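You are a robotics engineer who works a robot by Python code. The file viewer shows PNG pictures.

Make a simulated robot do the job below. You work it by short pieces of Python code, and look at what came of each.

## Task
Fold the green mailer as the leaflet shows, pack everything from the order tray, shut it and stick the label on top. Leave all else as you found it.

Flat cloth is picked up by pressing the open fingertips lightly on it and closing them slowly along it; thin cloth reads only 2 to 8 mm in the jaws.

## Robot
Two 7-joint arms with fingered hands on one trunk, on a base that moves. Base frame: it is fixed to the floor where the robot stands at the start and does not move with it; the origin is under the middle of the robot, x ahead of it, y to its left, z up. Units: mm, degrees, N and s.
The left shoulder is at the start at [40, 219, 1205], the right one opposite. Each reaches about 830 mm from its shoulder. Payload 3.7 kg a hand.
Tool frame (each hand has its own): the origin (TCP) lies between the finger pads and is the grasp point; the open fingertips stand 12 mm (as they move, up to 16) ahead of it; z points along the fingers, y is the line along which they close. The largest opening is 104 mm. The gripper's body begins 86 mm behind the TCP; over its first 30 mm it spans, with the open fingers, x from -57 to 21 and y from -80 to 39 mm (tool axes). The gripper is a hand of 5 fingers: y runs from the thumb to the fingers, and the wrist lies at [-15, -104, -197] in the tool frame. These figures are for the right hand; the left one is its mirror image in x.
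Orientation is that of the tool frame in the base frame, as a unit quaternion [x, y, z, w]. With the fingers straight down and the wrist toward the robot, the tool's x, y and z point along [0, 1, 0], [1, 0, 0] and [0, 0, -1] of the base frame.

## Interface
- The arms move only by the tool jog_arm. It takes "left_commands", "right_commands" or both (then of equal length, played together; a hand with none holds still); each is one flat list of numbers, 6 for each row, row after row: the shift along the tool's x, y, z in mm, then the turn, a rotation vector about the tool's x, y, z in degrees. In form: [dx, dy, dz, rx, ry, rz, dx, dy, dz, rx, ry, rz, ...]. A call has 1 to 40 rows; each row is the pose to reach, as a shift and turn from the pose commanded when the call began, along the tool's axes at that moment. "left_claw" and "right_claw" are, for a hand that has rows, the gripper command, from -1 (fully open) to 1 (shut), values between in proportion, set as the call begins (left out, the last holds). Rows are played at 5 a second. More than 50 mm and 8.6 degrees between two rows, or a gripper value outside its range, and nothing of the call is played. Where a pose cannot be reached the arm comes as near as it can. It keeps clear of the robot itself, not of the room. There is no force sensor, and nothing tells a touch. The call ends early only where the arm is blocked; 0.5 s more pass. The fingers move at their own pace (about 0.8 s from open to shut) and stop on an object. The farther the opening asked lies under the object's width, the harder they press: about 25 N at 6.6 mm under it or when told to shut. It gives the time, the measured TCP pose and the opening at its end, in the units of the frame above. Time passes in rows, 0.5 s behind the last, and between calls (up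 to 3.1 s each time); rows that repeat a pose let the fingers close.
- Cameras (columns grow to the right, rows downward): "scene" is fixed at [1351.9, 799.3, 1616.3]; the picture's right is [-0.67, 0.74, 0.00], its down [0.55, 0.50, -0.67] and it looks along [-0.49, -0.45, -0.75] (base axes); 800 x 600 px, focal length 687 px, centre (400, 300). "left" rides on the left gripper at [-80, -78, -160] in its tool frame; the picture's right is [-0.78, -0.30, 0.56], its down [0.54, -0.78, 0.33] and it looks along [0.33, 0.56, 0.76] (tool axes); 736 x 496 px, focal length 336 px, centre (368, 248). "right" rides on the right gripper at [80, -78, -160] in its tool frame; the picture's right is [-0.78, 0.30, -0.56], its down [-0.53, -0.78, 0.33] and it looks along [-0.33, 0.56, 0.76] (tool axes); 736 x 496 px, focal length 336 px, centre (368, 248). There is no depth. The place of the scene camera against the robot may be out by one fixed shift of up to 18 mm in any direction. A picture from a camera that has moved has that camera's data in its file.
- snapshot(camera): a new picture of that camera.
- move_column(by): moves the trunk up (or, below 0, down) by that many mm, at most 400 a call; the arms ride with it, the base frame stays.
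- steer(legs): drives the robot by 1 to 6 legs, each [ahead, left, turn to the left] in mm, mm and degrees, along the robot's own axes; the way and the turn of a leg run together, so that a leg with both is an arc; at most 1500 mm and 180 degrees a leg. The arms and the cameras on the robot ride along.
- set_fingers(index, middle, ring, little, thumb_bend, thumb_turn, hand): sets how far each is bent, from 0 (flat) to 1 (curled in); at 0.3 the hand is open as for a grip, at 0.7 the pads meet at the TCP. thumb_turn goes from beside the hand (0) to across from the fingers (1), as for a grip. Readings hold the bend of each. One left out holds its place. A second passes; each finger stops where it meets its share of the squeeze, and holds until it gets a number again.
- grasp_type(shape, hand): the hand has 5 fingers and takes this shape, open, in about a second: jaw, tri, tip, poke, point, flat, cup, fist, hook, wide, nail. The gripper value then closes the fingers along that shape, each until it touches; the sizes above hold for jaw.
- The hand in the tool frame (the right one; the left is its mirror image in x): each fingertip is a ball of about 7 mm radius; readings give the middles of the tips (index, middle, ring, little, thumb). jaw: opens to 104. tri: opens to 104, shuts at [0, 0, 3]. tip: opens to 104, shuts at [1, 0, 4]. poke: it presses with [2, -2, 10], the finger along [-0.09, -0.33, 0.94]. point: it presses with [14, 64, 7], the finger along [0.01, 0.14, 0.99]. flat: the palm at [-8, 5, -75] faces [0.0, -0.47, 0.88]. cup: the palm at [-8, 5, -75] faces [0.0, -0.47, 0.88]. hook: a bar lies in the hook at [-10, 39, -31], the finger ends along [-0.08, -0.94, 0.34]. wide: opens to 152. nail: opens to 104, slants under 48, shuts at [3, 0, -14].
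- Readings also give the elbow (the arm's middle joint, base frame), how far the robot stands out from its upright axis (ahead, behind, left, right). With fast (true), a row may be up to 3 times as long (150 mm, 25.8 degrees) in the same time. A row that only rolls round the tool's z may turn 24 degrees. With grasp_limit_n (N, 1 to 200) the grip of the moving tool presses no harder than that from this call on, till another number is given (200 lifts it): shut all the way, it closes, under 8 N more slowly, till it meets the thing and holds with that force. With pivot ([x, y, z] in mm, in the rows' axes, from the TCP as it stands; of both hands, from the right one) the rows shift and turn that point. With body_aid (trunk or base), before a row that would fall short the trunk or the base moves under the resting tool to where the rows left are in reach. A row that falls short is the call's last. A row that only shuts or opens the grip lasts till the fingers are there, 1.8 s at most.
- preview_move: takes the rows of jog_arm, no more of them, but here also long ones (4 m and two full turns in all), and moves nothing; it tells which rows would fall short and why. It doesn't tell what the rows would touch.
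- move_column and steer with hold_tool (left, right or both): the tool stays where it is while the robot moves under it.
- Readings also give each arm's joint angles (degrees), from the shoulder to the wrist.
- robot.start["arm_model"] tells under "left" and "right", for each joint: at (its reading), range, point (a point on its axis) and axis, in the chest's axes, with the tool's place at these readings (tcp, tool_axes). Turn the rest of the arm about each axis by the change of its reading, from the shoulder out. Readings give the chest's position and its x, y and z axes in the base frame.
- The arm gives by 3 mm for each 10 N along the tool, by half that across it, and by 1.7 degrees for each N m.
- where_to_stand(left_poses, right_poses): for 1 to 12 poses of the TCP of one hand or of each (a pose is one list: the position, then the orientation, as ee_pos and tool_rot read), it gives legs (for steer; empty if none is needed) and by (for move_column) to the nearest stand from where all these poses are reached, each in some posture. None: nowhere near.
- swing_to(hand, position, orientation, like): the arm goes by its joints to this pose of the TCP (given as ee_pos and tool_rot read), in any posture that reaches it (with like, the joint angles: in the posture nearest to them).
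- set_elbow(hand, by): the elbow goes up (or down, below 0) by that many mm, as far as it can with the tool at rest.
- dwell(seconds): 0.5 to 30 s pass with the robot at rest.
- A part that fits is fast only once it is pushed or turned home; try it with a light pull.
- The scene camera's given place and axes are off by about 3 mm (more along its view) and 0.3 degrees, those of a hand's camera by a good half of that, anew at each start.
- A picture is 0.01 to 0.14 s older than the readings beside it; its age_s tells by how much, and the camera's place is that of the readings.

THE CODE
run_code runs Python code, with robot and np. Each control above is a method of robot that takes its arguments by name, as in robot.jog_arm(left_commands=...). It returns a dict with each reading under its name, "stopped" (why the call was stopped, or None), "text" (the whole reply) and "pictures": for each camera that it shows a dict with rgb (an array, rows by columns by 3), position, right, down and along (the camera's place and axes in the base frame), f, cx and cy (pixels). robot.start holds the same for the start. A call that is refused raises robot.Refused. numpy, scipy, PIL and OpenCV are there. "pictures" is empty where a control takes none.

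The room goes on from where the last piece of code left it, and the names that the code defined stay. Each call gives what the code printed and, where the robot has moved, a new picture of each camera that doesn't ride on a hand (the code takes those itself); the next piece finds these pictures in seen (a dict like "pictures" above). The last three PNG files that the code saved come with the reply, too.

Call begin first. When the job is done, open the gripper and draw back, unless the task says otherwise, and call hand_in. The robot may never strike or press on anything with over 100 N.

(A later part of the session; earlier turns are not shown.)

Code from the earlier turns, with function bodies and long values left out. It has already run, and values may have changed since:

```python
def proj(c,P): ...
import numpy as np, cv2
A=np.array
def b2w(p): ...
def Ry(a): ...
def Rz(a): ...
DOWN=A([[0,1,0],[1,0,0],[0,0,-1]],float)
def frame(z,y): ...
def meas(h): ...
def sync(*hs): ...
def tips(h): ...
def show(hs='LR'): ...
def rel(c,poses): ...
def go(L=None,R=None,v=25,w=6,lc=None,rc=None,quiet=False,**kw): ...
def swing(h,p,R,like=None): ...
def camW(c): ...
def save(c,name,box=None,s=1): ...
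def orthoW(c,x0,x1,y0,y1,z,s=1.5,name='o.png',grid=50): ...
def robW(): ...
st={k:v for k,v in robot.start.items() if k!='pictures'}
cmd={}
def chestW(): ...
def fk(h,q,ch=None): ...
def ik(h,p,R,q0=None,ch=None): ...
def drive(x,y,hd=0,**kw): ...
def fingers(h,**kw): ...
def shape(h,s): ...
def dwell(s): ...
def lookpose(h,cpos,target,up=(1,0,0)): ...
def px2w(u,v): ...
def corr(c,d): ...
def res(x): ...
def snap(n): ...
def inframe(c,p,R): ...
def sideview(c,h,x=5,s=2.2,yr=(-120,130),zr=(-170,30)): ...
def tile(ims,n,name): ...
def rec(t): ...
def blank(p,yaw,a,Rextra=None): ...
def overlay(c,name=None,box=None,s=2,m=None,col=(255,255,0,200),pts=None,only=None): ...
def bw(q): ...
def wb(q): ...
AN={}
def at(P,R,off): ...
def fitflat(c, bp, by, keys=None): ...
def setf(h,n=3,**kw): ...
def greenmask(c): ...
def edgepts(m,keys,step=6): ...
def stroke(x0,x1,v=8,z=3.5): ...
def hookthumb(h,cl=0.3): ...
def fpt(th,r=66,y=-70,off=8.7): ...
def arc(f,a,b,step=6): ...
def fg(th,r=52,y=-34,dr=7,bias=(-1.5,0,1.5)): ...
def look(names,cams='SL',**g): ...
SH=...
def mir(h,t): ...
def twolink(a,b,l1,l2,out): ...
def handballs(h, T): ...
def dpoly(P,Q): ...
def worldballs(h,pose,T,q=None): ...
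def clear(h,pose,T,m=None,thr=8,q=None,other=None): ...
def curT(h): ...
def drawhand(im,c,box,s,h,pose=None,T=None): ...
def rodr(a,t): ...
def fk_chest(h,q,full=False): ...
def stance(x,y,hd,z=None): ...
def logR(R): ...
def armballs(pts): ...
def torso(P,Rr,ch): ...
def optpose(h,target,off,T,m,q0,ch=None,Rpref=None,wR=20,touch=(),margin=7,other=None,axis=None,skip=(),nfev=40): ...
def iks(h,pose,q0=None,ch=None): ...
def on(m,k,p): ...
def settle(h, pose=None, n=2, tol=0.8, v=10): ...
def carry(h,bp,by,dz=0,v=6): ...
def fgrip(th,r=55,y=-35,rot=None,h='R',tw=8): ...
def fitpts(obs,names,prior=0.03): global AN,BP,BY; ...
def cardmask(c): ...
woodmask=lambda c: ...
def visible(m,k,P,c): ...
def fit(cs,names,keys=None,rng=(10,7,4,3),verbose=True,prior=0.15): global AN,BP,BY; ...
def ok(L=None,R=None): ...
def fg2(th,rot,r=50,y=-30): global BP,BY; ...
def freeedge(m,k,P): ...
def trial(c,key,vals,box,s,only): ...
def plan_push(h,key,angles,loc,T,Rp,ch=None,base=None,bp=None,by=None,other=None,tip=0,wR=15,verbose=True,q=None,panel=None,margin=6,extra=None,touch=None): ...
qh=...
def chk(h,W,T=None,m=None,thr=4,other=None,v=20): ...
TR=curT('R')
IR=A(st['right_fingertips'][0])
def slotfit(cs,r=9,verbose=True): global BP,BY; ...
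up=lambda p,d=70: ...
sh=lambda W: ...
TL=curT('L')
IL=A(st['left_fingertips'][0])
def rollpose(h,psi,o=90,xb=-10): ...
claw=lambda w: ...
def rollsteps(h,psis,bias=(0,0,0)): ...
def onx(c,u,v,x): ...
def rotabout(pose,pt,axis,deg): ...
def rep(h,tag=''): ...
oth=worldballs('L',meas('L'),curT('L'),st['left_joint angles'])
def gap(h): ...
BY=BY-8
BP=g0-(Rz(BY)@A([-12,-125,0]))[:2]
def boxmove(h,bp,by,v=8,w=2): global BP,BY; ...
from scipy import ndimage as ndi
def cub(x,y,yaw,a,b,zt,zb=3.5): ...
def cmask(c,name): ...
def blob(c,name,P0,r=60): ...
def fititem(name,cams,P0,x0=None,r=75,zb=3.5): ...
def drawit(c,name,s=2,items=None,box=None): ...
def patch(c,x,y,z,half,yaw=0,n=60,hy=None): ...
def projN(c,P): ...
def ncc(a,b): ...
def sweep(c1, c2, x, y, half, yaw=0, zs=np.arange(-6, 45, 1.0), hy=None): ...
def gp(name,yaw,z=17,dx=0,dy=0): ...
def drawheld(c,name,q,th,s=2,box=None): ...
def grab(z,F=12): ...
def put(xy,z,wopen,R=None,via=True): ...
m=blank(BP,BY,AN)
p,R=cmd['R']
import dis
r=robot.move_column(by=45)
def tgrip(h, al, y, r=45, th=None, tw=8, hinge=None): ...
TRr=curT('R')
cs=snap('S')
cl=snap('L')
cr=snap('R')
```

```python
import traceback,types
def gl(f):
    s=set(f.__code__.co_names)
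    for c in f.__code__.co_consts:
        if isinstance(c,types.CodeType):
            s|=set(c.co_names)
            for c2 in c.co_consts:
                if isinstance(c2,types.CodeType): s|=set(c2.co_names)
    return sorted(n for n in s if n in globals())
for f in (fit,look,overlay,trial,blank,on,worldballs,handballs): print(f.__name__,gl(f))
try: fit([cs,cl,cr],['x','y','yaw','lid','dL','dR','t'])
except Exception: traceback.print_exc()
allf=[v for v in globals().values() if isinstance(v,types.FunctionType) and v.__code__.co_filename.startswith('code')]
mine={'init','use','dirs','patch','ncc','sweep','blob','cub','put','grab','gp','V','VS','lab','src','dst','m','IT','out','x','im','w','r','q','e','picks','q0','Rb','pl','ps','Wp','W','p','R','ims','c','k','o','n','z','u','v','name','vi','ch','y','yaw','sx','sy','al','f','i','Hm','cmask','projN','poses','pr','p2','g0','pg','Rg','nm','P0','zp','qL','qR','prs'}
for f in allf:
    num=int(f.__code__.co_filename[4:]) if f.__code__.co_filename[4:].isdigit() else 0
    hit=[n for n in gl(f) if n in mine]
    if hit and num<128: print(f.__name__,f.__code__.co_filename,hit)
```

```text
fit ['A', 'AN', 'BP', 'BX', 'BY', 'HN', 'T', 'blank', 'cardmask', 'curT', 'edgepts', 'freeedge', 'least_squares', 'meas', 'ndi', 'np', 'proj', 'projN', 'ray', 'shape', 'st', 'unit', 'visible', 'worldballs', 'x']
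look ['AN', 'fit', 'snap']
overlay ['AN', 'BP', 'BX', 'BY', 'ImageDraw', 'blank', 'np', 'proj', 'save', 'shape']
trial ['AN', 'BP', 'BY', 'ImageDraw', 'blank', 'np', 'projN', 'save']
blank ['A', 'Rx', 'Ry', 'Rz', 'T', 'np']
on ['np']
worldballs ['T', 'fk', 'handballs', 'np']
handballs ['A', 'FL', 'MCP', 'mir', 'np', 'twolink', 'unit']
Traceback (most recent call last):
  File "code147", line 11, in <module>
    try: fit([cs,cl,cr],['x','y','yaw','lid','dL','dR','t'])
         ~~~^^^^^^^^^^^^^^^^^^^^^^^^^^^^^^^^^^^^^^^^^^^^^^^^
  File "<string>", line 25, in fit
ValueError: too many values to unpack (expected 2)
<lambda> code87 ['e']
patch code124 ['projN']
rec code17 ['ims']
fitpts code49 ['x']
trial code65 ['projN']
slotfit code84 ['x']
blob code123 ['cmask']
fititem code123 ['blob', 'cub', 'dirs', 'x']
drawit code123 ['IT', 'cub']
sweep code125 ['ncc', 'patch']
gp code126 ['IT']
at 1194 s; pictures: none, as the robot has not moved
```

```python
def ctx(code):
    ins=list(dis.get_instructions(code))
    for i,I in enumerate(ins):
        if I.argval=='projN': print(code.co_name,[ (J.opname[:9],J.argval) for J in ins[i:i+22]])
    for c in code.co_consts:
        if isinstance(c,types.CodeType): ctx(c)
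for f in [v for v in globals().values() if isinstance(v,types.FunctionType)]:
    if f.__name__ not in ('patch','drawheld','ctx'): ctx(f.__code__)
```

```text
fit [('LOAD_GLOB', 'projN'), ('LOAD_FAST', 'c'), ('LOAD_GLOB', 'A'), ('LOAD_FAST', 'P'), ('LOAD_FAST', 'P'), ('LOAD_FAST', 'tn'), ('BINARY_OP', 0), ('LOAD_FAST', 'cen'), ('BUILD_LIS', 3), ('CALL', 1), ('CALL', 2), ('UNPACK_SE', 2), ('UNPACK_SE', 3), ('STORE_FAS', 'u'), ('STORE_FAS', 'u2'), ('STORE_FAS', 'uc'), ('STORE_FAS', 'z'), ('LOAD_FAST', 'z'), ('LOAD_CONS', 0), ('BINARY_SU', None), ('LOAD_CONS', 30), ('COMPARE_O', '<')]
drawhand [('LOAD_GLOB', 'projN'), ('LOAD_FAST', ('c', 'P')), ('CALL', 2), ('UNPACK_SE', 2), ('STORE_FAS', ('U', 'z')), ('LOAD_GLOB', 'zip'), ('LOAD_FAST', ('U', 'Rr')), ('LOAD_FAST', 'z'), ('CALL', 3), ('GET_ITER', None), ('FOR_ITER', 354), ('UNPACK_SE', 3), ('STORE_FAS', ('u', 'r')), ('STORE_FAS', 'zz'), ('LOAD_FAST', 'zz'), ('LOAD_CONS', 20), ('COMPARE_O', '<'), ('POP_JUMP_', 218), ('JUMP_BACK', 190), ('LOAD_FAST', ('u', 'box')), ('LOAD_CONS', None), ('LOAD_CONS', 2)]
trial [('LOAD_GLOB', 'projN'), ('LOAD_FAST', ('c', 'm')), ('LOAD_FAST', 'k'), ('BINARY_SU', None), ('CALL', 2), ('UNPACK_SE', 2), ('STORE_FAS', ('U', 'z')), ('LOAD_FAST', ('U', 'box')), ('LOAD_CONS', None), ('LOAD_CONS', 2), ('BINARY_SL', None), ('BINARY_OP', 10), ('LOAD_FAST', 's'), ('BINARY_OP', 5), ('STORE_FAS', ('U', 'd')), ('LOAD_ATTR', 'line'), ('LOAD_GLOB', 'np'), ('LOAD_ATTR', 'r_'), ('LOAD_FAST', ('U', 'U')), ('LOAD_CONS', None), ('LOAD_CONS', 1), ('BINARY_SL', None)]
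at 1194 s; pictures: none, as the robot has not moved
```

```python
def projN(c,P):
    P=np.asarray(P,float)
    return np.asarray(proj(c,P)).T, (P-A(c['position']))@A(c['along'])
def pUV(c,P): return np.asarray(proj(c,np.asarray(P,float))).T
def patch(c,x,y,z,half,yaw=0,n=60,hy=None):
    g=np.linspace(-half,half,n); g2=np.linspace(-(hy or half),(hy or half),n)
    X,Y=np.meshgrid(g,g2); P=(Rz(yaw)@np.c_[X.ravel(),Y.ravel(),0*X.ravel()].T).T+A([x,y,z])
    uv=pUV(c,P); gray=c['rgb'].astype(float).mean(2)
    return ndi.map_coordinates(gray,[uv[:,1],uv[:,0]],order=1,cval=np.nan).reshape(n,n)
fit([cs,cl,cr],['x','y','yaw','lid','dL','dR','t'])
hold=tgrip('L',0,-25,r=45,th=-3.6)
qh,e=iks('L',hold,A([77,13,-62,89,44,-94,53.]))
oth=worldballs('L',hold,SH['jaw'](2),qh)
def RpR(a): 
    return frame([0.15+0.35*a/115,0.8,-0.5],[1,-0.2,0.2])
angs=[-8,0,15,30,45,60,75,90,105,120]
PR=plan_push('R','dR',angs,[105,-52,-8.5],TRr,RpR,other=oth,q=A(st['right_joint angles']))
```

```text
fit x=140.4 y=18.9 yaw=-0.8 lid=0.3 dL=14.3 dR=0.7 t=0.4 n 508 med 0.53
Traceback (most recent call last):
  File "code149", line 17, in <module>
    PR=plan_push('R','dR',angs,[105,-52,-8.5],TRr,RpR,other=oth,q=A(st['right_joint angles']))
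  File "code67", line 9, in plan_push
    pose,q,cost=optpose(h,tg,off,T,m,q,ch,Rp,wR=wR,touch=touch or (['ind','mid','rin','lit','th'][tip]+'T',['ind','mid','rin','lit','th'][tip]+'M'),other=other,margin=margin)
                ~~~~~~~^^^^^^^^^^^^^^^^^^^^^^^^^^^^^^^^^^^^^^^^^^^^^^^^^^^^^^^^^^^^^^^^^^^^^^^^^^^^^^^^^^^^^^^^^^^^^^^^^^^^^^^^^^^^^^^^^^^^^^^^^^^^^^^^^^^^^^^^^^^^^^^^^^^^^^^
ValueError: matmul: Input operand 1 does not have enough dimensions (has 0, gufunc core with signature (n?,k),(k,m?)->(n?,m?) requires 1)
at 1194 s; pictures: none, as the robot has not moved
```

```python
def offT(h,T,i=0): return T[i]*(A([-1,1,1]) if h=='L' else 1)
def ppush(h,key,states,loc,T,Rp,other=None,q=None,wR=25,margin=6,verbose=True):
    out=[]; qs=[]
    for i,s in enumerate(states):
        a=dict(AN); a.update(s); m_=blank(BP,BY,a)
        l=loc(s) if callable(loc) else loc
        tg=on(m_,key,l); Rp_=Rp(s) if callable(Rp) else Rp
        ot=other[i] if isinstance(other,list) else other
        if i==0:
            q,_=iks(h,at(tg,Rp_,offT(h,T)),q)
        pose,q,cost=optpose(h,tg,offT(h,T),T,m_,q,None,Rp_,wR=wR,touch=('indT','indM'),other=ot,margin=margin)
        out.append(pose); qs.append(q)
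        if verbose: print(s,np.round(wb(tg)).astype(int),np.round(q).astype(int),cost,np.round(pose[1][:,2],2),clear(h,pose,T,m_,6,q,ot))
    return out,qs
PR,QR=ppush('R','dR',[{'dR':a} for a in angs],[105,-52,-8.5],TRr,lambda s:RpR(s['dR']),other=oth,q=A(st['right_joint angles']))
```

```text
{'dR': -8} [ 107 -167  183] [ 20  55 -37 108  57 -17  59] 5.5 [ 0.23  0.83 -0.51] dR/indM:-7 dR/indT:0
{'dR': 0} [ 100 -169  183] [ 26  57 -37 102  96 -28  26] 6.3 [ 0.03  0.85 -0.52] dR/indM:-7 dR/indT:0
{'dR': 15} [  87 -169  184] [ 19  59 -35 109  82 -20  38] 3.9 [ 0.12  0.85 -0.51] dR/indM:-5 dR/indT:0
{'dR': 30} [  73 -166  185] [  9  54 -26 115  56 -20  58] 1.5 [ 0.22  0.83 -0.51] dR/indM:-3 dR/indT:0
{'dR': 45} [  61 -160  185] [  1  47 -19 120  41 -25  64] 0.7 [ 0.29  0.81 -0.51] dR/indM:0 dR/indT:0
{'dR': 60} [  51 -150  186] [ -3  42 -17 123  32 -27  67] 0.7 [ 0.33  0.8  -0.5 ] dR/indT:0 dR/indM:2
{'dR': 75} [  44 -139  186] [ -5  37 -17 125  24 -29  69] 0.7 [ 0.37  0.79 -0.49] dR/indT:0 dR/indM:4
{'dR': 90} [  40 -126  187] [ -7  32 -17 126  17 -30  70] 0.8 [ 0.41  0.77 -0.48] dR/indT:0 dR/indM:5
{'dR': 105} [  40 -112  187] [ -7  27 -19 126  10 -31  71] 0.8 [ 0.45  0.76 -0.47] dR/indT:0
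{'dR': 120} [ 43 -98 186] [ -7  22 -20 125   3 -31  72] 0.8 [ 0.48  0.74 -0.46] dR/indT:0
at 1194 s; pictures: none, as the robot has not moved
```

```python
def RpR(a): 
    return frame([-0.32+0.6*max(a,0)/115,0.8,-0.5],[1,0,0.25])
PR,QR=ppush('R','dR',[{'dR':a} for a in angs],[105,-54,-8.5],TRr,lambda s:RpR(s['dR']),other=oth,q=A(st['right_joint angles']),wR=40)
print(np.round(cmd['R'][0]),np.round(PR[0][0]),np.round(PR[0][1],2))
```

```text
{'dR': -8} [ 108 -169  183] [ 45  49 -46  73 127 -60  -9] 1.6 [-0.33  0.8  -0.5 ] dR/indM:-3 dR/indT:0
{'dR': 0} [ 100 -171  183] [ 40  49 -40  76 123 -60  -7] 0.7 [-0.32  0.8  -0.5 ] dR/indM:-1 dR/indT:0
{'dR': 15} [  86 -171  184] [ 33  52 -36  85 120 -53  -4] 0.7 [-0.25  0.82 -0.51] dR/indT:0 dR/indM:1
{'dR': 30} [  72 -168  185] [ 25  55 -32  94 117 -45  -1] 0.7 [-0.17  0.84 -0.52] dR/indT:0 dR/indM:2
{'dR': 45} [  60 -161  186] [ 19  57 -29 102 112 -36   3] 0.7 [-0.09  0.84 -0.53] dR/indT:0 dR/indM:3
{'dR': 60} [  49 -151  186] [ 14  58 -29 109 104 -27  10] 0.7 [-0.01  0.85 -0.53] dR/indT:0 dR/indM:4
{'dR': 75} [  42 -139  187] [ 11  58 -31 114  88 -19  24] 0.7 [ 0.08  0.85 -0.53] dR/indT:0 dR/indM:5
{'dR': 90} [  38 -126  187] [  5  51 -25 118  64 -20  41] 0.7 [ 0.16  0.84 -0.52] dR/indT:0
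{'dR': 105} [  38 -111  187] [  0  43 -21 121  47 -23  49] 0.7 [ 0.23  0.82 -0.51] dR/indT:0
{'dR': 120} [ 41 -97 187] [ -2  35 -21 122  34 -25  53] 0.7 [ 0.31  0.81 -0.5 ] dR/indT:0
[  62. -308.  276.] [ 196. -180.  178.] [[-0.21  0.92 -0.33]
 [ 0.45  0.39  0.8 ]
 [ 0.87  0.02 -0.5 ]]
at 1194 s; pictures: none, as the robot has not moved
```

```python
hold=tgrip('L',0,-25,r=45,th=-3.9)
WL=[(A([110,200,345]),Rz(-20)@DOWN),up(hold,55),hold]
print(chk('L',WL,T=SH['jaw'](50)))
pre=(PR[0][0]+A([5,-50,0]),PR[0][1])
WR=[(A([130,-300,240]),PR[4][1]),pre,PR[0]]
print(chk('R',WR,other=oth))
```

```text
every row is in reach left fingertips at the last pose, as now bent (base frame): [[698.0, 369.0, 1086.0], [715.0, 371.0, 1086.0], [731.0, 372.0, 1090.0], [746.0, 373.0, 1102.0], [696.0, 424.0, 1086.0
None
every row is in reach right fingertips at the last pose, as now bent (base frame): [[564.0, 346.0, 985.0], [477.0, 356.0, 999.0], [466.0, 351.0, 989.0], [459.0, 344.0, 982.0], [481.0, 448.0, 1055.0]]
None
at 1194 s; pictures: scene
```

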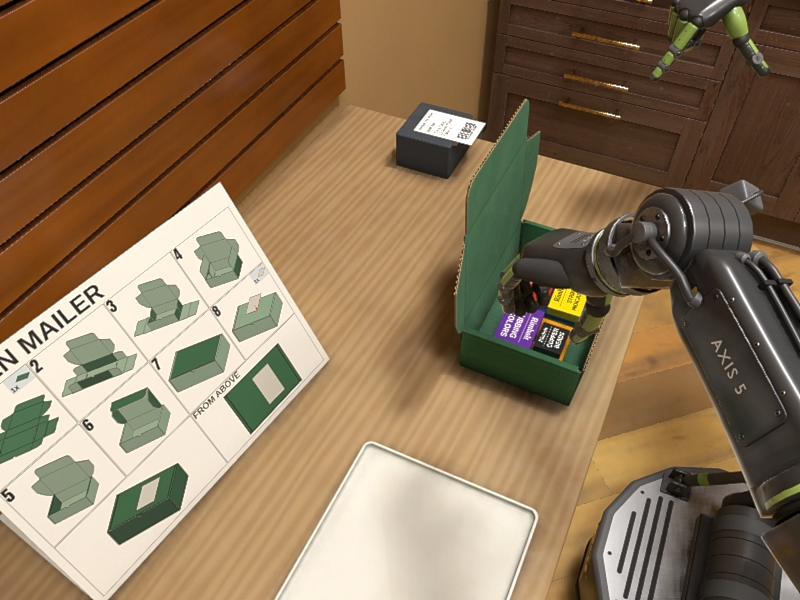

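```python
go(R=WR[:2],v=30,w=7)
go(L=WL[:2],v=30,w=7,lc=claw(50))
go(L=WL[2:],v=15); settle('L')
print(np.round([wb(t) for t in tips('L')],1))
cs=snap('S'); cl=snap('L'); cr=snap('R')
overlay(cl,'l.png',None,1.5); overlay(cr,'r.png',None,1.5)
```

```text
R p [ 198.1 -230.7  179.8] err [-2.4 -0.9  2.3] 0.2deg w 134.8 q [49, 52, -52, 64, 135, -66, -18]
L p [237.4  -9.2 341.4] err [-0.7 -1.8 -1.1] 0.3deg w 48.0 q [98, 14, -82, 84, 64, -84, 62]
L p [238.5  -8.4 289.2] err [ 0.4 -1.   1.7] 0.3deg w 48.0 q [94, 15, -85, 87, 60, -80, 66]
[[129.2 -34.4 282.9]
 [131.9 -16.9 283.2]
 [135.2  -1.6 287.5]
 [139.2  13.4 299.2]
 [ 65.6 -19.  284.6]]
at 1204 s; pictures: scene, l.png, r.png
```

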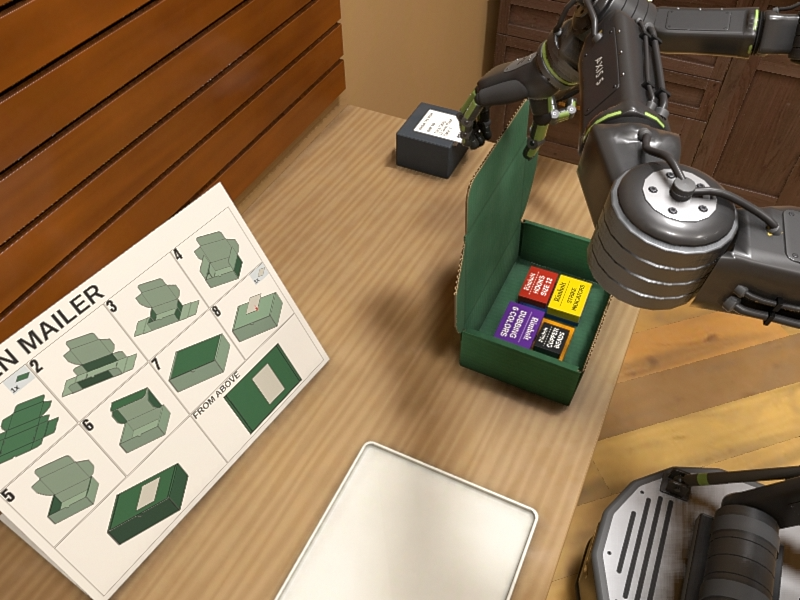

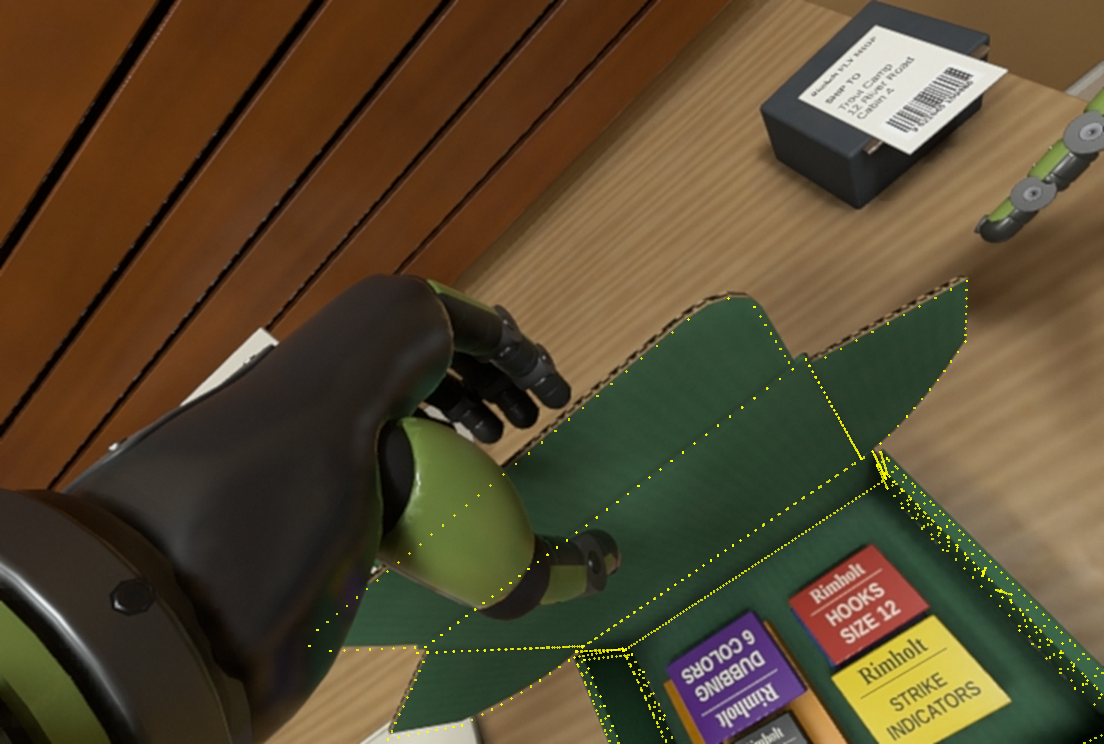

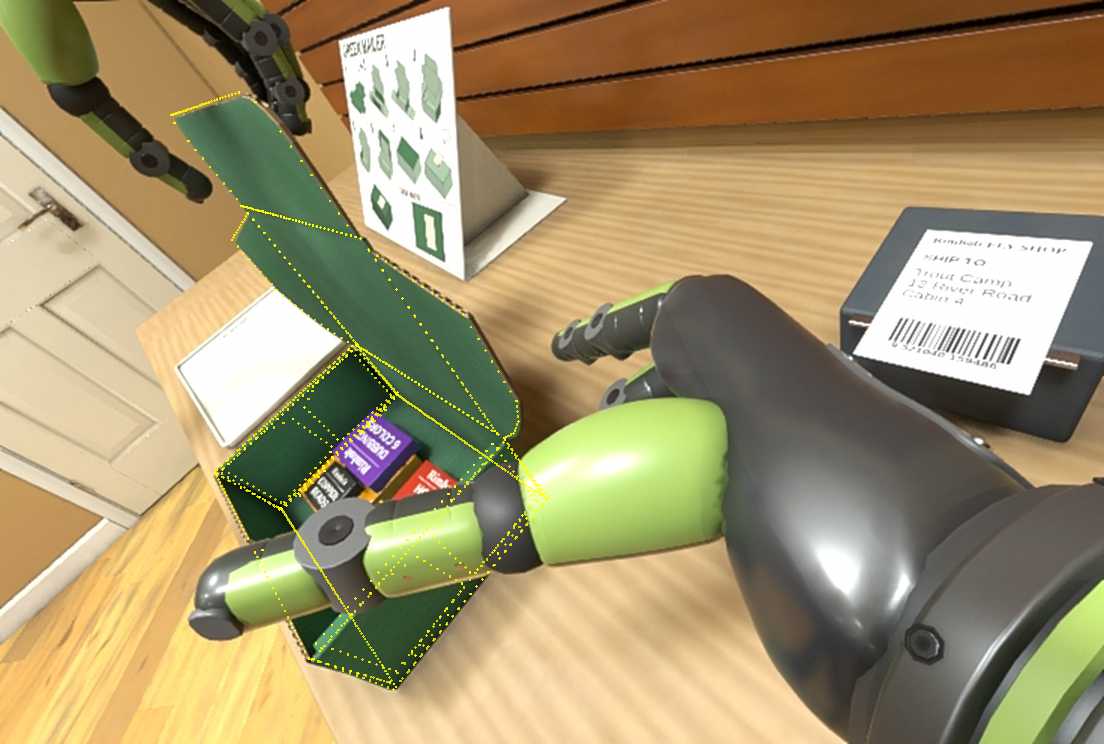

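```python
clab=[cl,cr,cs]
ps=cmd['L']
go(L=[ps,ps],lc=claw(20))
go(L=[ps,ps],lc=1,grasp_limit_n=20)
print(np.round([wb(t) for t in tips('L')],1))
cs=snap('S'); cl=snap('L'); cr=snap('R')
fit([cs,cl,cr],['x','y','yaw','lid','dL','dR','t'])
overlay(cl,'l.png',None,1.5); overlay(cr,'r.png',None,1.5)
```

```text
L p [238.7  -6.5 286.7] err [-0.6 -1.7  0.2] 0.3deg w 20.5 q [94, 15, -85, 87, 59, -79, 65]
L p [236.8  -6.6 287.3] err [-2.5 -1.8  0.8] 0.1deg w 0.0 q [94, 15, -85, 88, 59, -79, 65]
[[101.9 -28.5 283.8]
 [102.1 -13.5 283.7]
 [101.    3.1 287.7]
 [104.9  16.9 299.5]
 [ 88.7 -22.7 283.8]]
fit x=142.4 y=17.8 yaw=-0.3 lid=1.3 dL=14.1 dR=0.7 t=0.1 n 388 med 0.57
at 1208 s; pictures: scene, l.png, r.png
```

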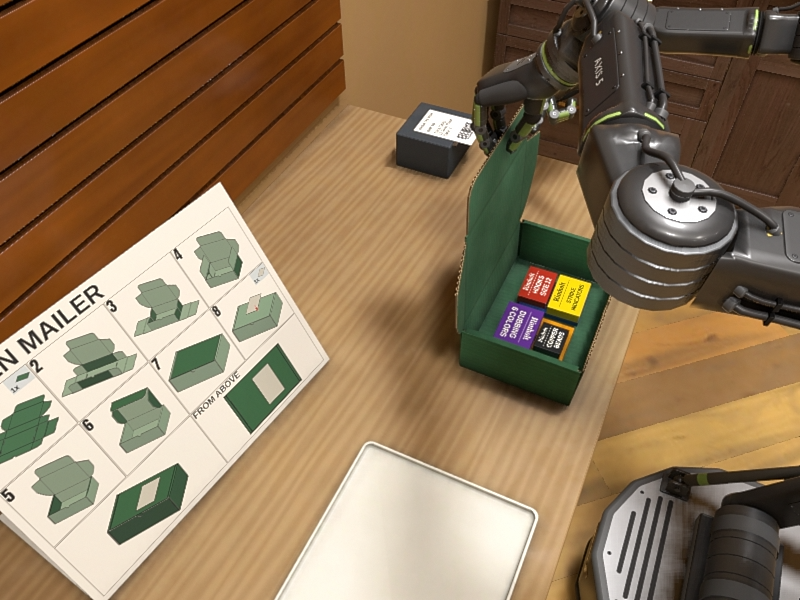

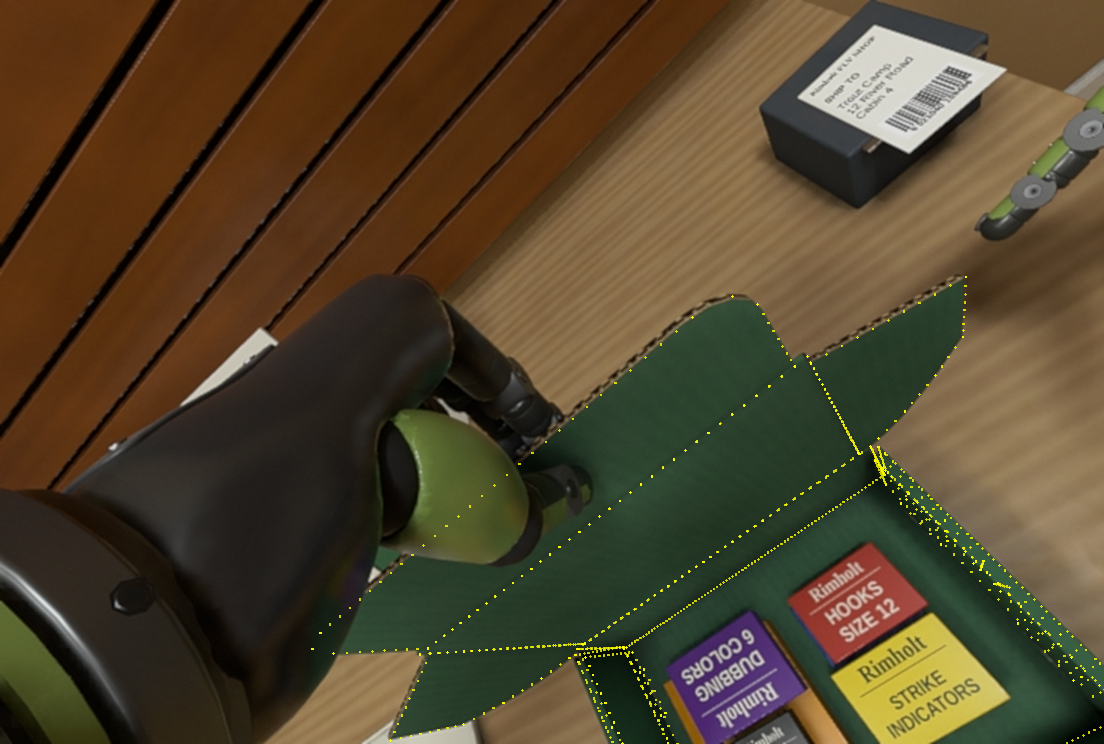

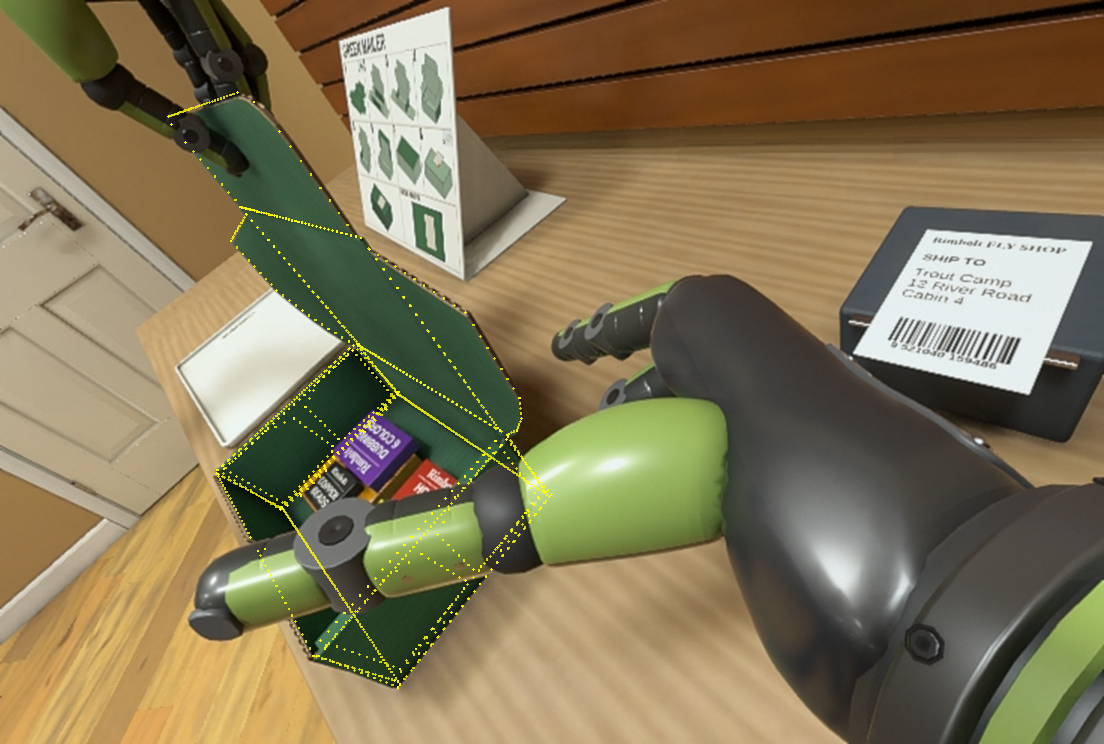

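```python
BP=A([141.3,18.4]); BY=-0.55; AN.update(lid=0.9,t=0.2)
oth=worldballs('L',meas('L'),curT('L'),A(st['left_joint angles']))
locR=lambda s:[105,-(56-8*max(s['dR'],0)/115),-8.5]
angs=[-8,0,10,20,30,40,50,60,70,80,90,100,108,116]
PR,QR=ppush('R','dR',[{'dR':a} for a in angs],locR,TRr,lambda s:RpR(s['dR']),other=oth,q=A(st['right_joint angles']),wR=40,verbose=False)
go(R=[PR[0]],v=12)
go(R=PR[1:8],v=6,w=3)
print(np.round(wb(tips('R')[0]),1))
AN['dR']=60
cs=snap('S'); cl=snap('L'); cr=snap('R')
fit([cs,cl,cr],['x','y','yaw','lid','dR','t'])
overlay(cl,'l.png',None,1.5); overlay(cr,'r.png',None,1.5)
```

```text
R p [ 195.3 -182.4  178.6] err [-0.9 -0.6  1. ] 0.4deg w 134.8 q [48, 51, -53, 73, 132, -58, -12]
R p [ 134.5 -145.8  173.7] err [-0.7 -0.9  1.6] 0.2deg w 139.7 q [31, 67, -54, 109, 129, -15, -7]
[  55.2 -155.3  185. ]
fit x=133.9 y=38.5 yaw=-9.6 lid=-2.4 dR=21.8 t=1.8 n 358 med 0.64
at 1212 s; pictures: scene, l.png, r.png
```

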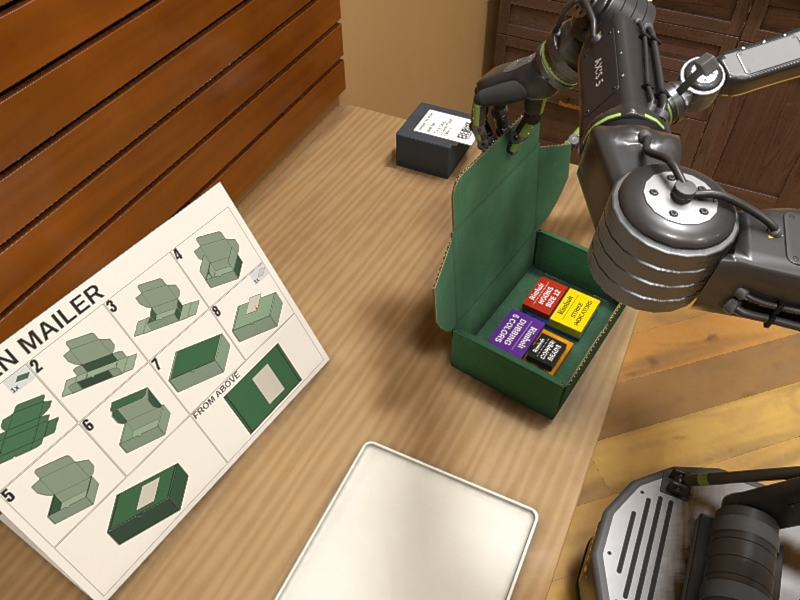

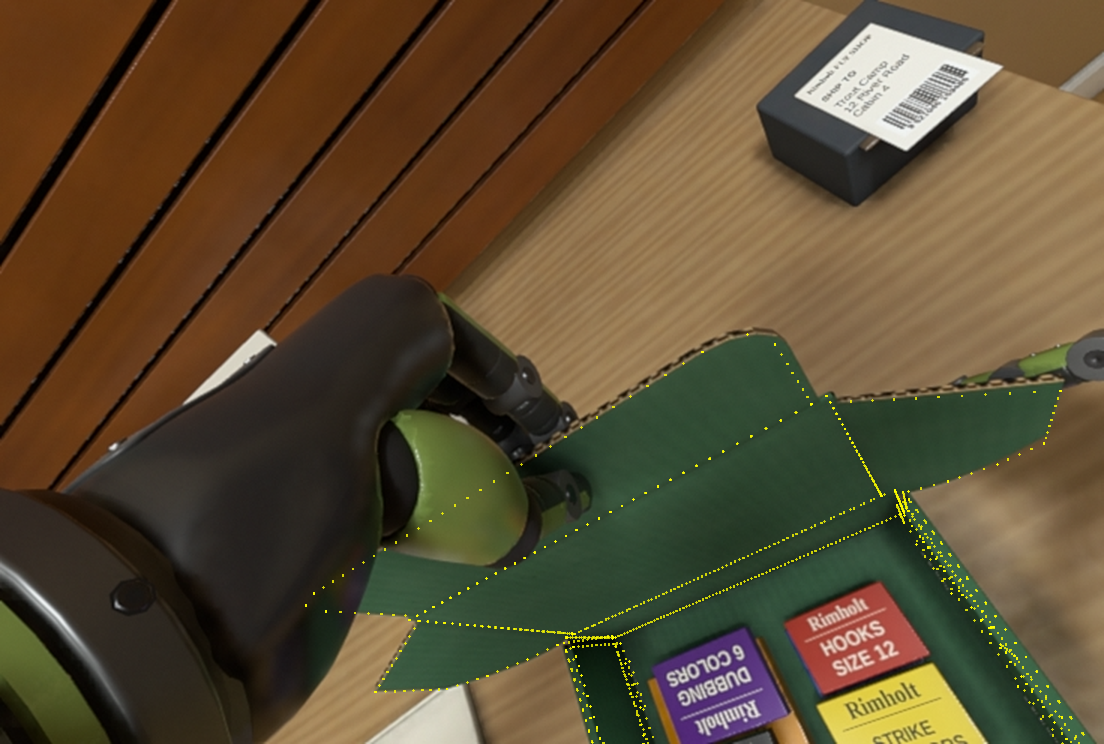

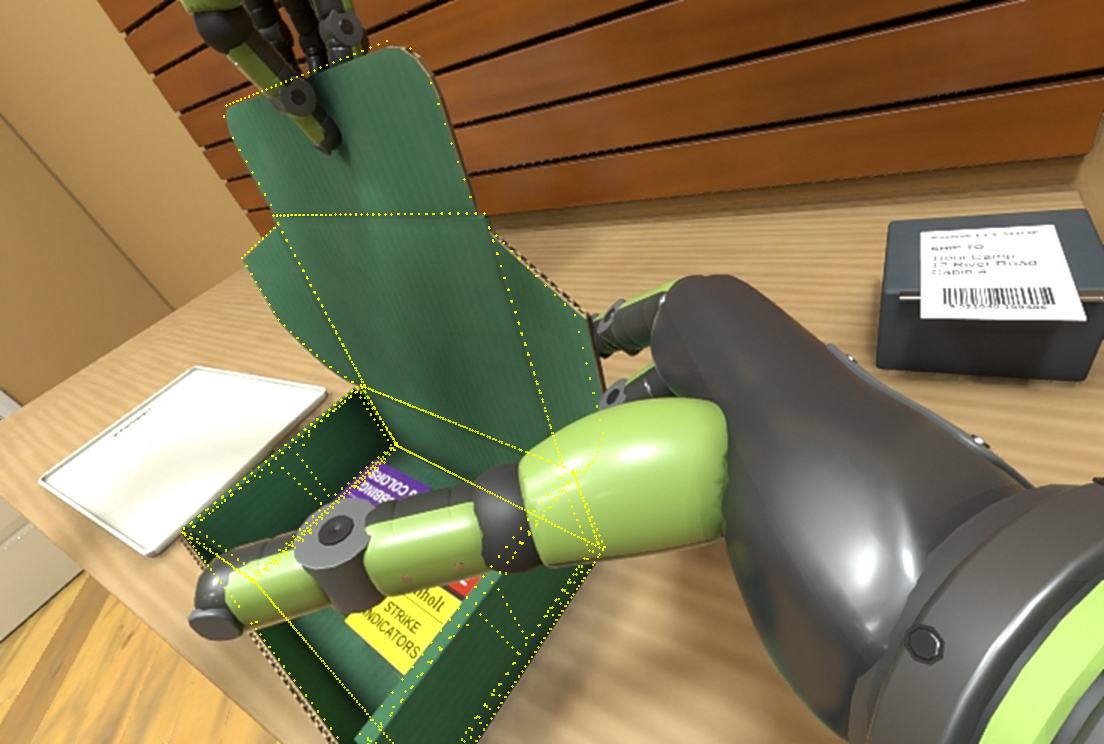

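```python
go(R=[PR[5],PR[3],PR[1]],v=8,w=4)
go(R=[(PR[1][0]+A([0,-45,0]),PR[1][1])],v=15)
cs=snap('S'); cl=snap('L'); cr=snap('R')
AN['dR']=5
fit([cs,cl,cr],['x','y','yaw','lid','dR','t'])
ps=cmd['L']
go(L=[ps,ps],lc=claw(55),grasp_limit_n=200)
go(L=[up(ps,55)],v=15)
cs=snap('S'); cl=snap('L'); cr=snap('R')
fit([cs,cl,cr],['x','y','yaw','lid','dR','dL','t'])
overlay(cl,'l.png',None,1.5); overlay(cr,'r.png',None,1.5)
```

```text
R p [ 187.5 -183.4  178. ] err [-0.9 -0.3  0.2] 0.3deg w 136.0 q [47, 54, -53, 76, 134, -56, -12]
R p [ 188.7 -228.3  179.1] err [ 0.3 -0.2  1.3] 0.3deg w 136.0 q [46, 55, -50, 70, 136, -63, -17]
fit x=140.8 y=24.1 yaw=-3.7 lid=0.5 dR=7.3 t=1.3 n 407 med 0.66
L p [237.7  -6.2 287.5] err [-1.6 -1.3  1. ] 0.3deg w 55.0 q [94, 15, -85, 88, 60, -80, 65]
L p [236.7  -5.4 342.7] err [-2.7 -0.6  1.2] 0.3deg w 54.8 q [99, 14, -82, 85, 65, -83, 62]
fit x=141.4 y=22.7 yaw=-3.8 lid=1.1 dR=7.5 dL=15.1 t=1.2 n 466 med 0.65
at 1219 s; pictures: scene, l.png, r.png
```

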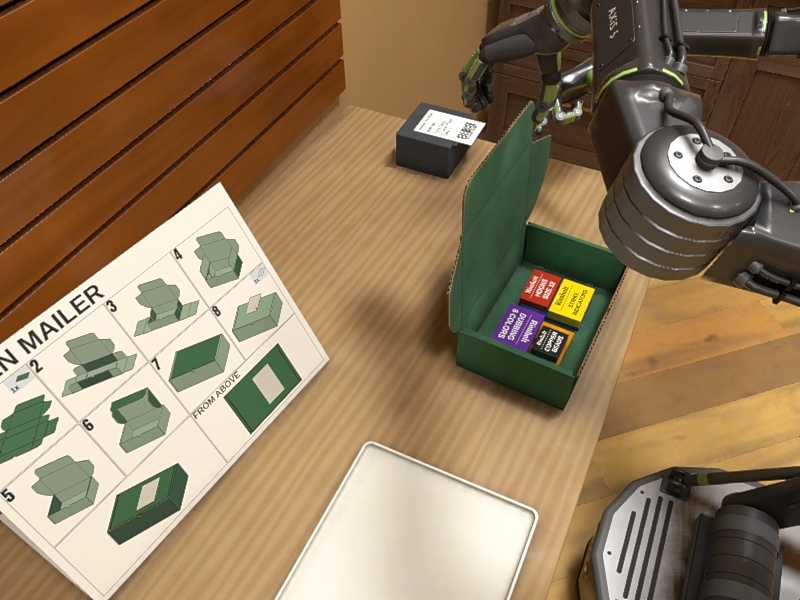

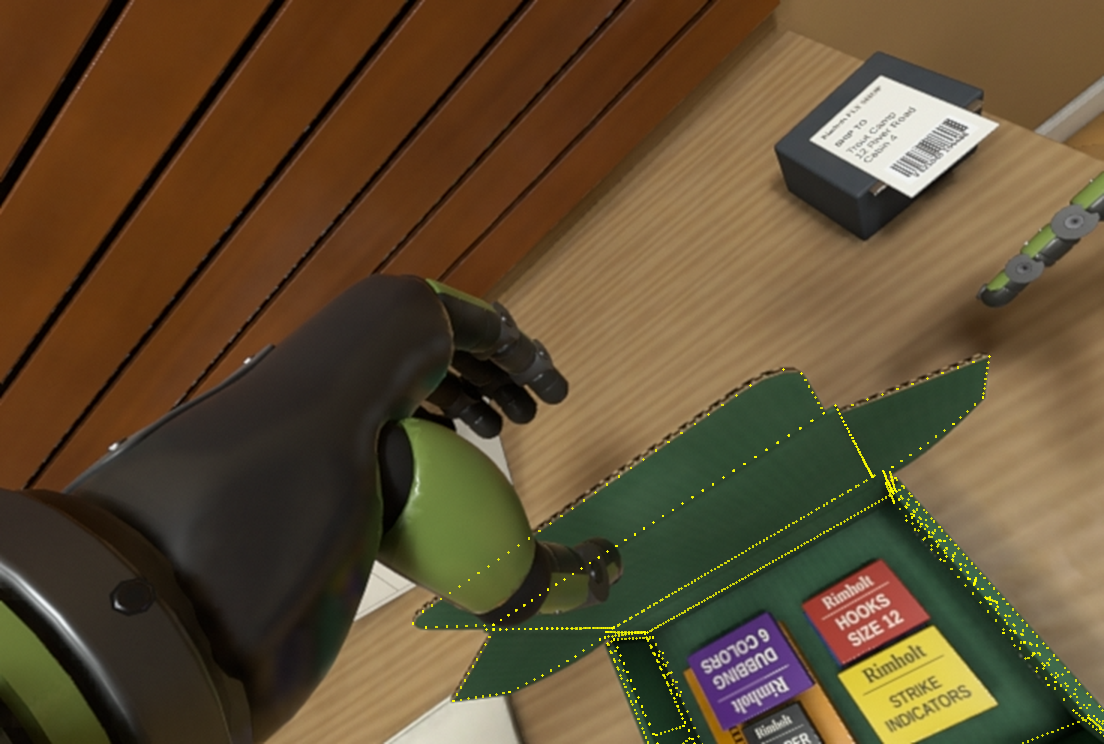

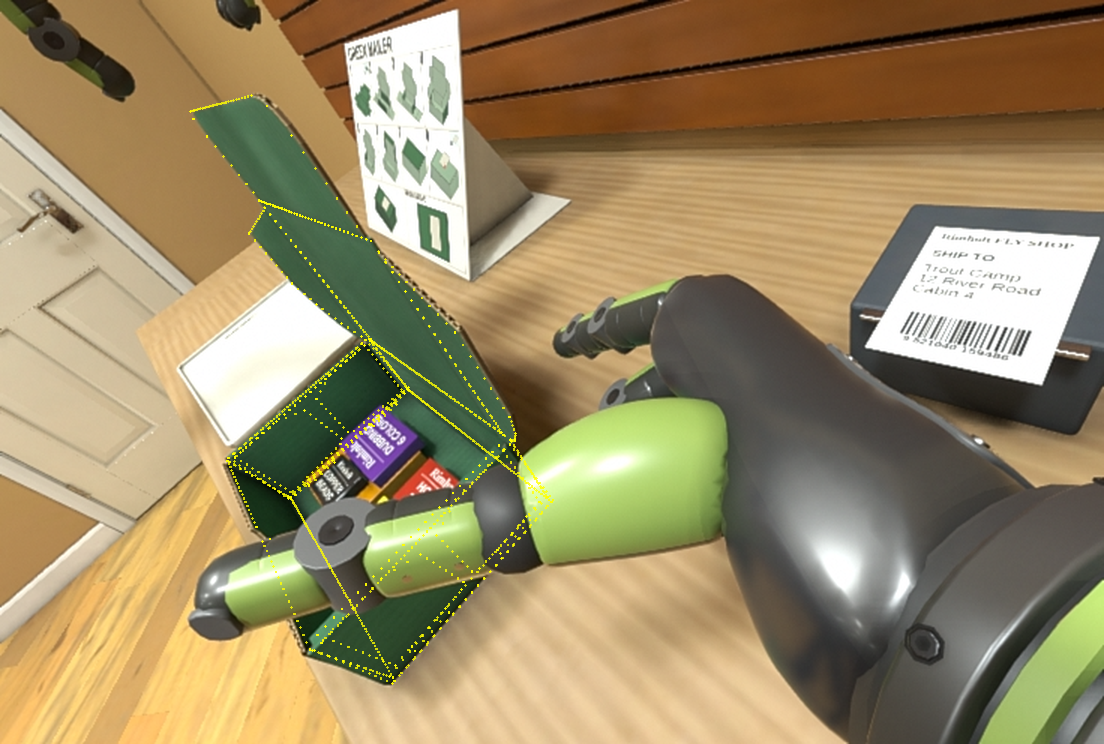

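```python
xb=Rz(BY)@A([1,0,0]); yb=Rz(BY)@A([0,1,0])
hold=(bw([-5,38,42.5]),Rz(BY)@DOWN)
qh,e=iks('L',hold,A([60,20,-75,100,20,-80,60.])); print(np.round(qh),e)
oth=worldballs('L',hold,SH['jaw'](35),qh)
WL=[(A([130,40,345]),hold[1]),up(hold,90)]
print(chk('L',WL+[hold],T=SH['jaw'](35)))
sts=[dict(dR=a,lid=l) for a,l in ((0,1),(8,1),(15,5),(25,10),(40,11),(55,9),(70,7),(85,5),(100,3),(116,1))]
locR=lambda s:[62,-(52-6*max(s['dR'],0)/115),-8.5]
PR,QR=ppush('R','dR',sts,locR,TRr,lambda s:Rz(BY)@RpR(s['dR']),other=oth,q=A(st['right_joint angles']),wR=40)
```

```text
[ 44.  27. -72. 106.  16. -81.  69.] 0.2
every row is in reach left fingertips at the last pose, as now bent (base frame): [[739.0, 476.0, 840.0], [755.0, 479.0, 840.0], [771.0, 482.0, 844.0], [786.0, 484.0, 856.0], [729.0, 545.0, 841.0]]
None
{'dR': 0, 'lid': 1} [  97 -169  140] [ 34  51 -43  79 125 -52 -11] 0.7 [-0.27  0.82 -0.5 ] dR/indM:-1 dR/indT:0
{'dR': 8, 'lid': 1} [  90 -169  141] [ 30  51 -39  84 122 -48  -9] 0.7 [-0.23  0.83 -0.51] dR/indM:0 dR/indT:0
{'dR': 15, 'lid': 5} [  79 -169  141] [ 25  52 -35  89 120 -45  -7] 0.7 [-0.19  0.84 -0.51] dR/indT:0 dR/indM:1
{'dR': 25, 'lid': 10} [  65 -167  139] [ 18  54 -32  95 117 -40  -5] 0.7 [-0.14  0.84 -0.52] dR/indT:0 dR/indM:2
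{'dR': 40, 'lid': 11} [  53 -161  137] [ 12  55 -30 102 112 -31  -2] 0.7 [-0.06  0.85 -0.53] dR/indT:0 dR/indM:3
{'dR': 55, 'lid': 9} [  45 -152  137] [  8  55 -31 107 104 -22   5] 0.7 [ 0.02  0.85 -0.53] dR/indT:0 dR/indM:4
{'dR': 70, 'lid': 7} [  40 -142  138] [  6  55 -32 111  86 -14  20] 0.7 [ 0.1   0.84 -0.53] dR/indT:0 dR/indM:5
{'dR': 85, 'lid': 5} [  38 -130  140] [ -1  46 -24 115  62 -17  35] 0.7 [ 0.18  0.83 -0.53] dR/indT:0
{'dR': 100, 'lid': 3} [  39 -117  141] [ -5  37 -21 116  47 -20  42] 0.7 [ 0.26  0.81 -0.52] dR/indT:0
{'dR': 116, 'lid': 1} [  44 -104  143] [ -7  29 -19 117  34 -21  45] 0.7 [ 0.34  0.79 -0.51] dR/indT:0
at 1219 s; pictures: scene
```

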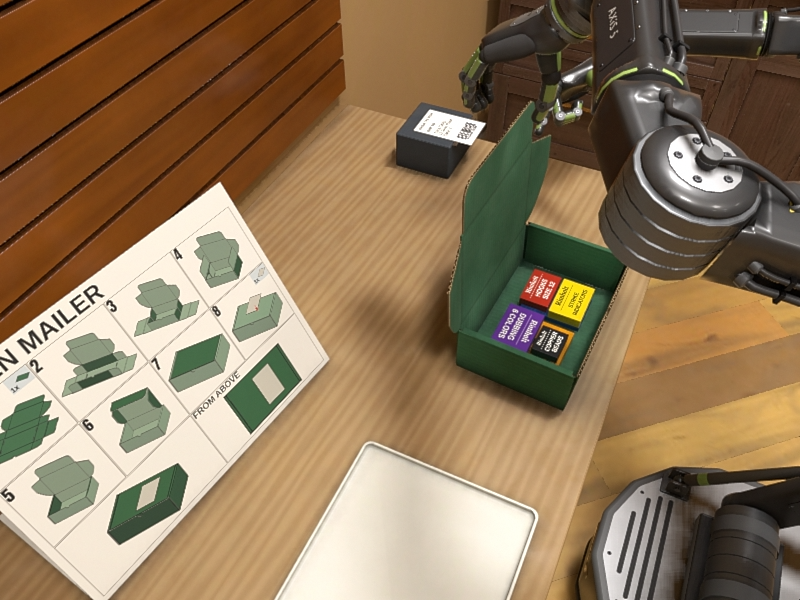

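```python
go(L=WL,v=30,lc=claw(35))
go(L=[up(hold,14)],v=15); settle('L')
p,R=cmd['L']
go(L=[(p+A([0,0,-14]),R)],v=4)
print(np.round([wb(t) for t in tips('L')],1))
go(R=[(PR[0][0]+A([3,-45,0]),PR[0][1])],v=15)
go(R=[(PR[0][0]+A([3,0,0]),PR[0][1])],v=12)
go(R=PR[1:5],v=5,w=3)
def state(names,cams='SLR',show_=True,**g):
    global cs,cl,cr
    AN.update(g)
    cs=snap('S'); cl=snap('L'); cr=snap('R')
    fit([{'S':cs,'L':cl,'R':cr}[k] for k in cams],names)
    if show_:
        overlay(cl,'l.png',None,1.3); overlay(cr,'r.png',None,1.3); overlay(cs,'c.png',(400,60,720,440),2.5)
def inpanel(key,P):
    m_=blank(BP,BY,AN); o=on(m_,key,[0,0,0]); E=A([on(m_,key,e)-o for e in np.eye(3)]); return E@(P-o)
state(['lid','dR'],lid=10,dR=33)
print(np.round(inpanel('dR',tips('R')[0]),1))
```

```text
L p [136.9  60.8 133.4] err [-2.  -0.1  0.9] 0.3deg w 35.2 q [79, 29, -98, 115, 38, -80, 90]
L p [137.5  60.4  57.6] err [-1.4 -0.5  1.1] 0.3deg w 35.2 q [71, 27, -102, 108, 28, -74, 92]
L p [140.  60.  45.] err [ 0.6 -0.8  3.2] 0.5deg w 35.5 q [70, 27, -103, 106, 27, -72, 93]
[[ 20.5  31.5  41.2]
 [ 20.5  48.6  40.8]
 [ 20.6  63.6  45.4]
 [ 22.5  79.2  57.2]
 [-28.9  36.8  41.9]]
R p [ 176.9 -222.   136.3] err [-1.1 -0.5  1.5] 0.3deg w 136.0 q [40, 55, -51, 73, 137, -55, -20]
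R p [ 176.2 -174.8  136.2] err [-1.9  1.6  1.4] 0.4deg w 136.0 q [40, 53, -52, 79, 133, -48, -15]
R p [ 127.8 -157.2  127.6] err [-0.4 -1.9  1.2] 0.2deg w 138.4 q [24, 63, -50, 102, 135, -22, -17]
fit lid=13.3 dR=27.1 n 223 med 1.38
[ 63.3 -50.7  -4.2]
at 1232 s; pictures: scene, l.png, r.png, c.png
```

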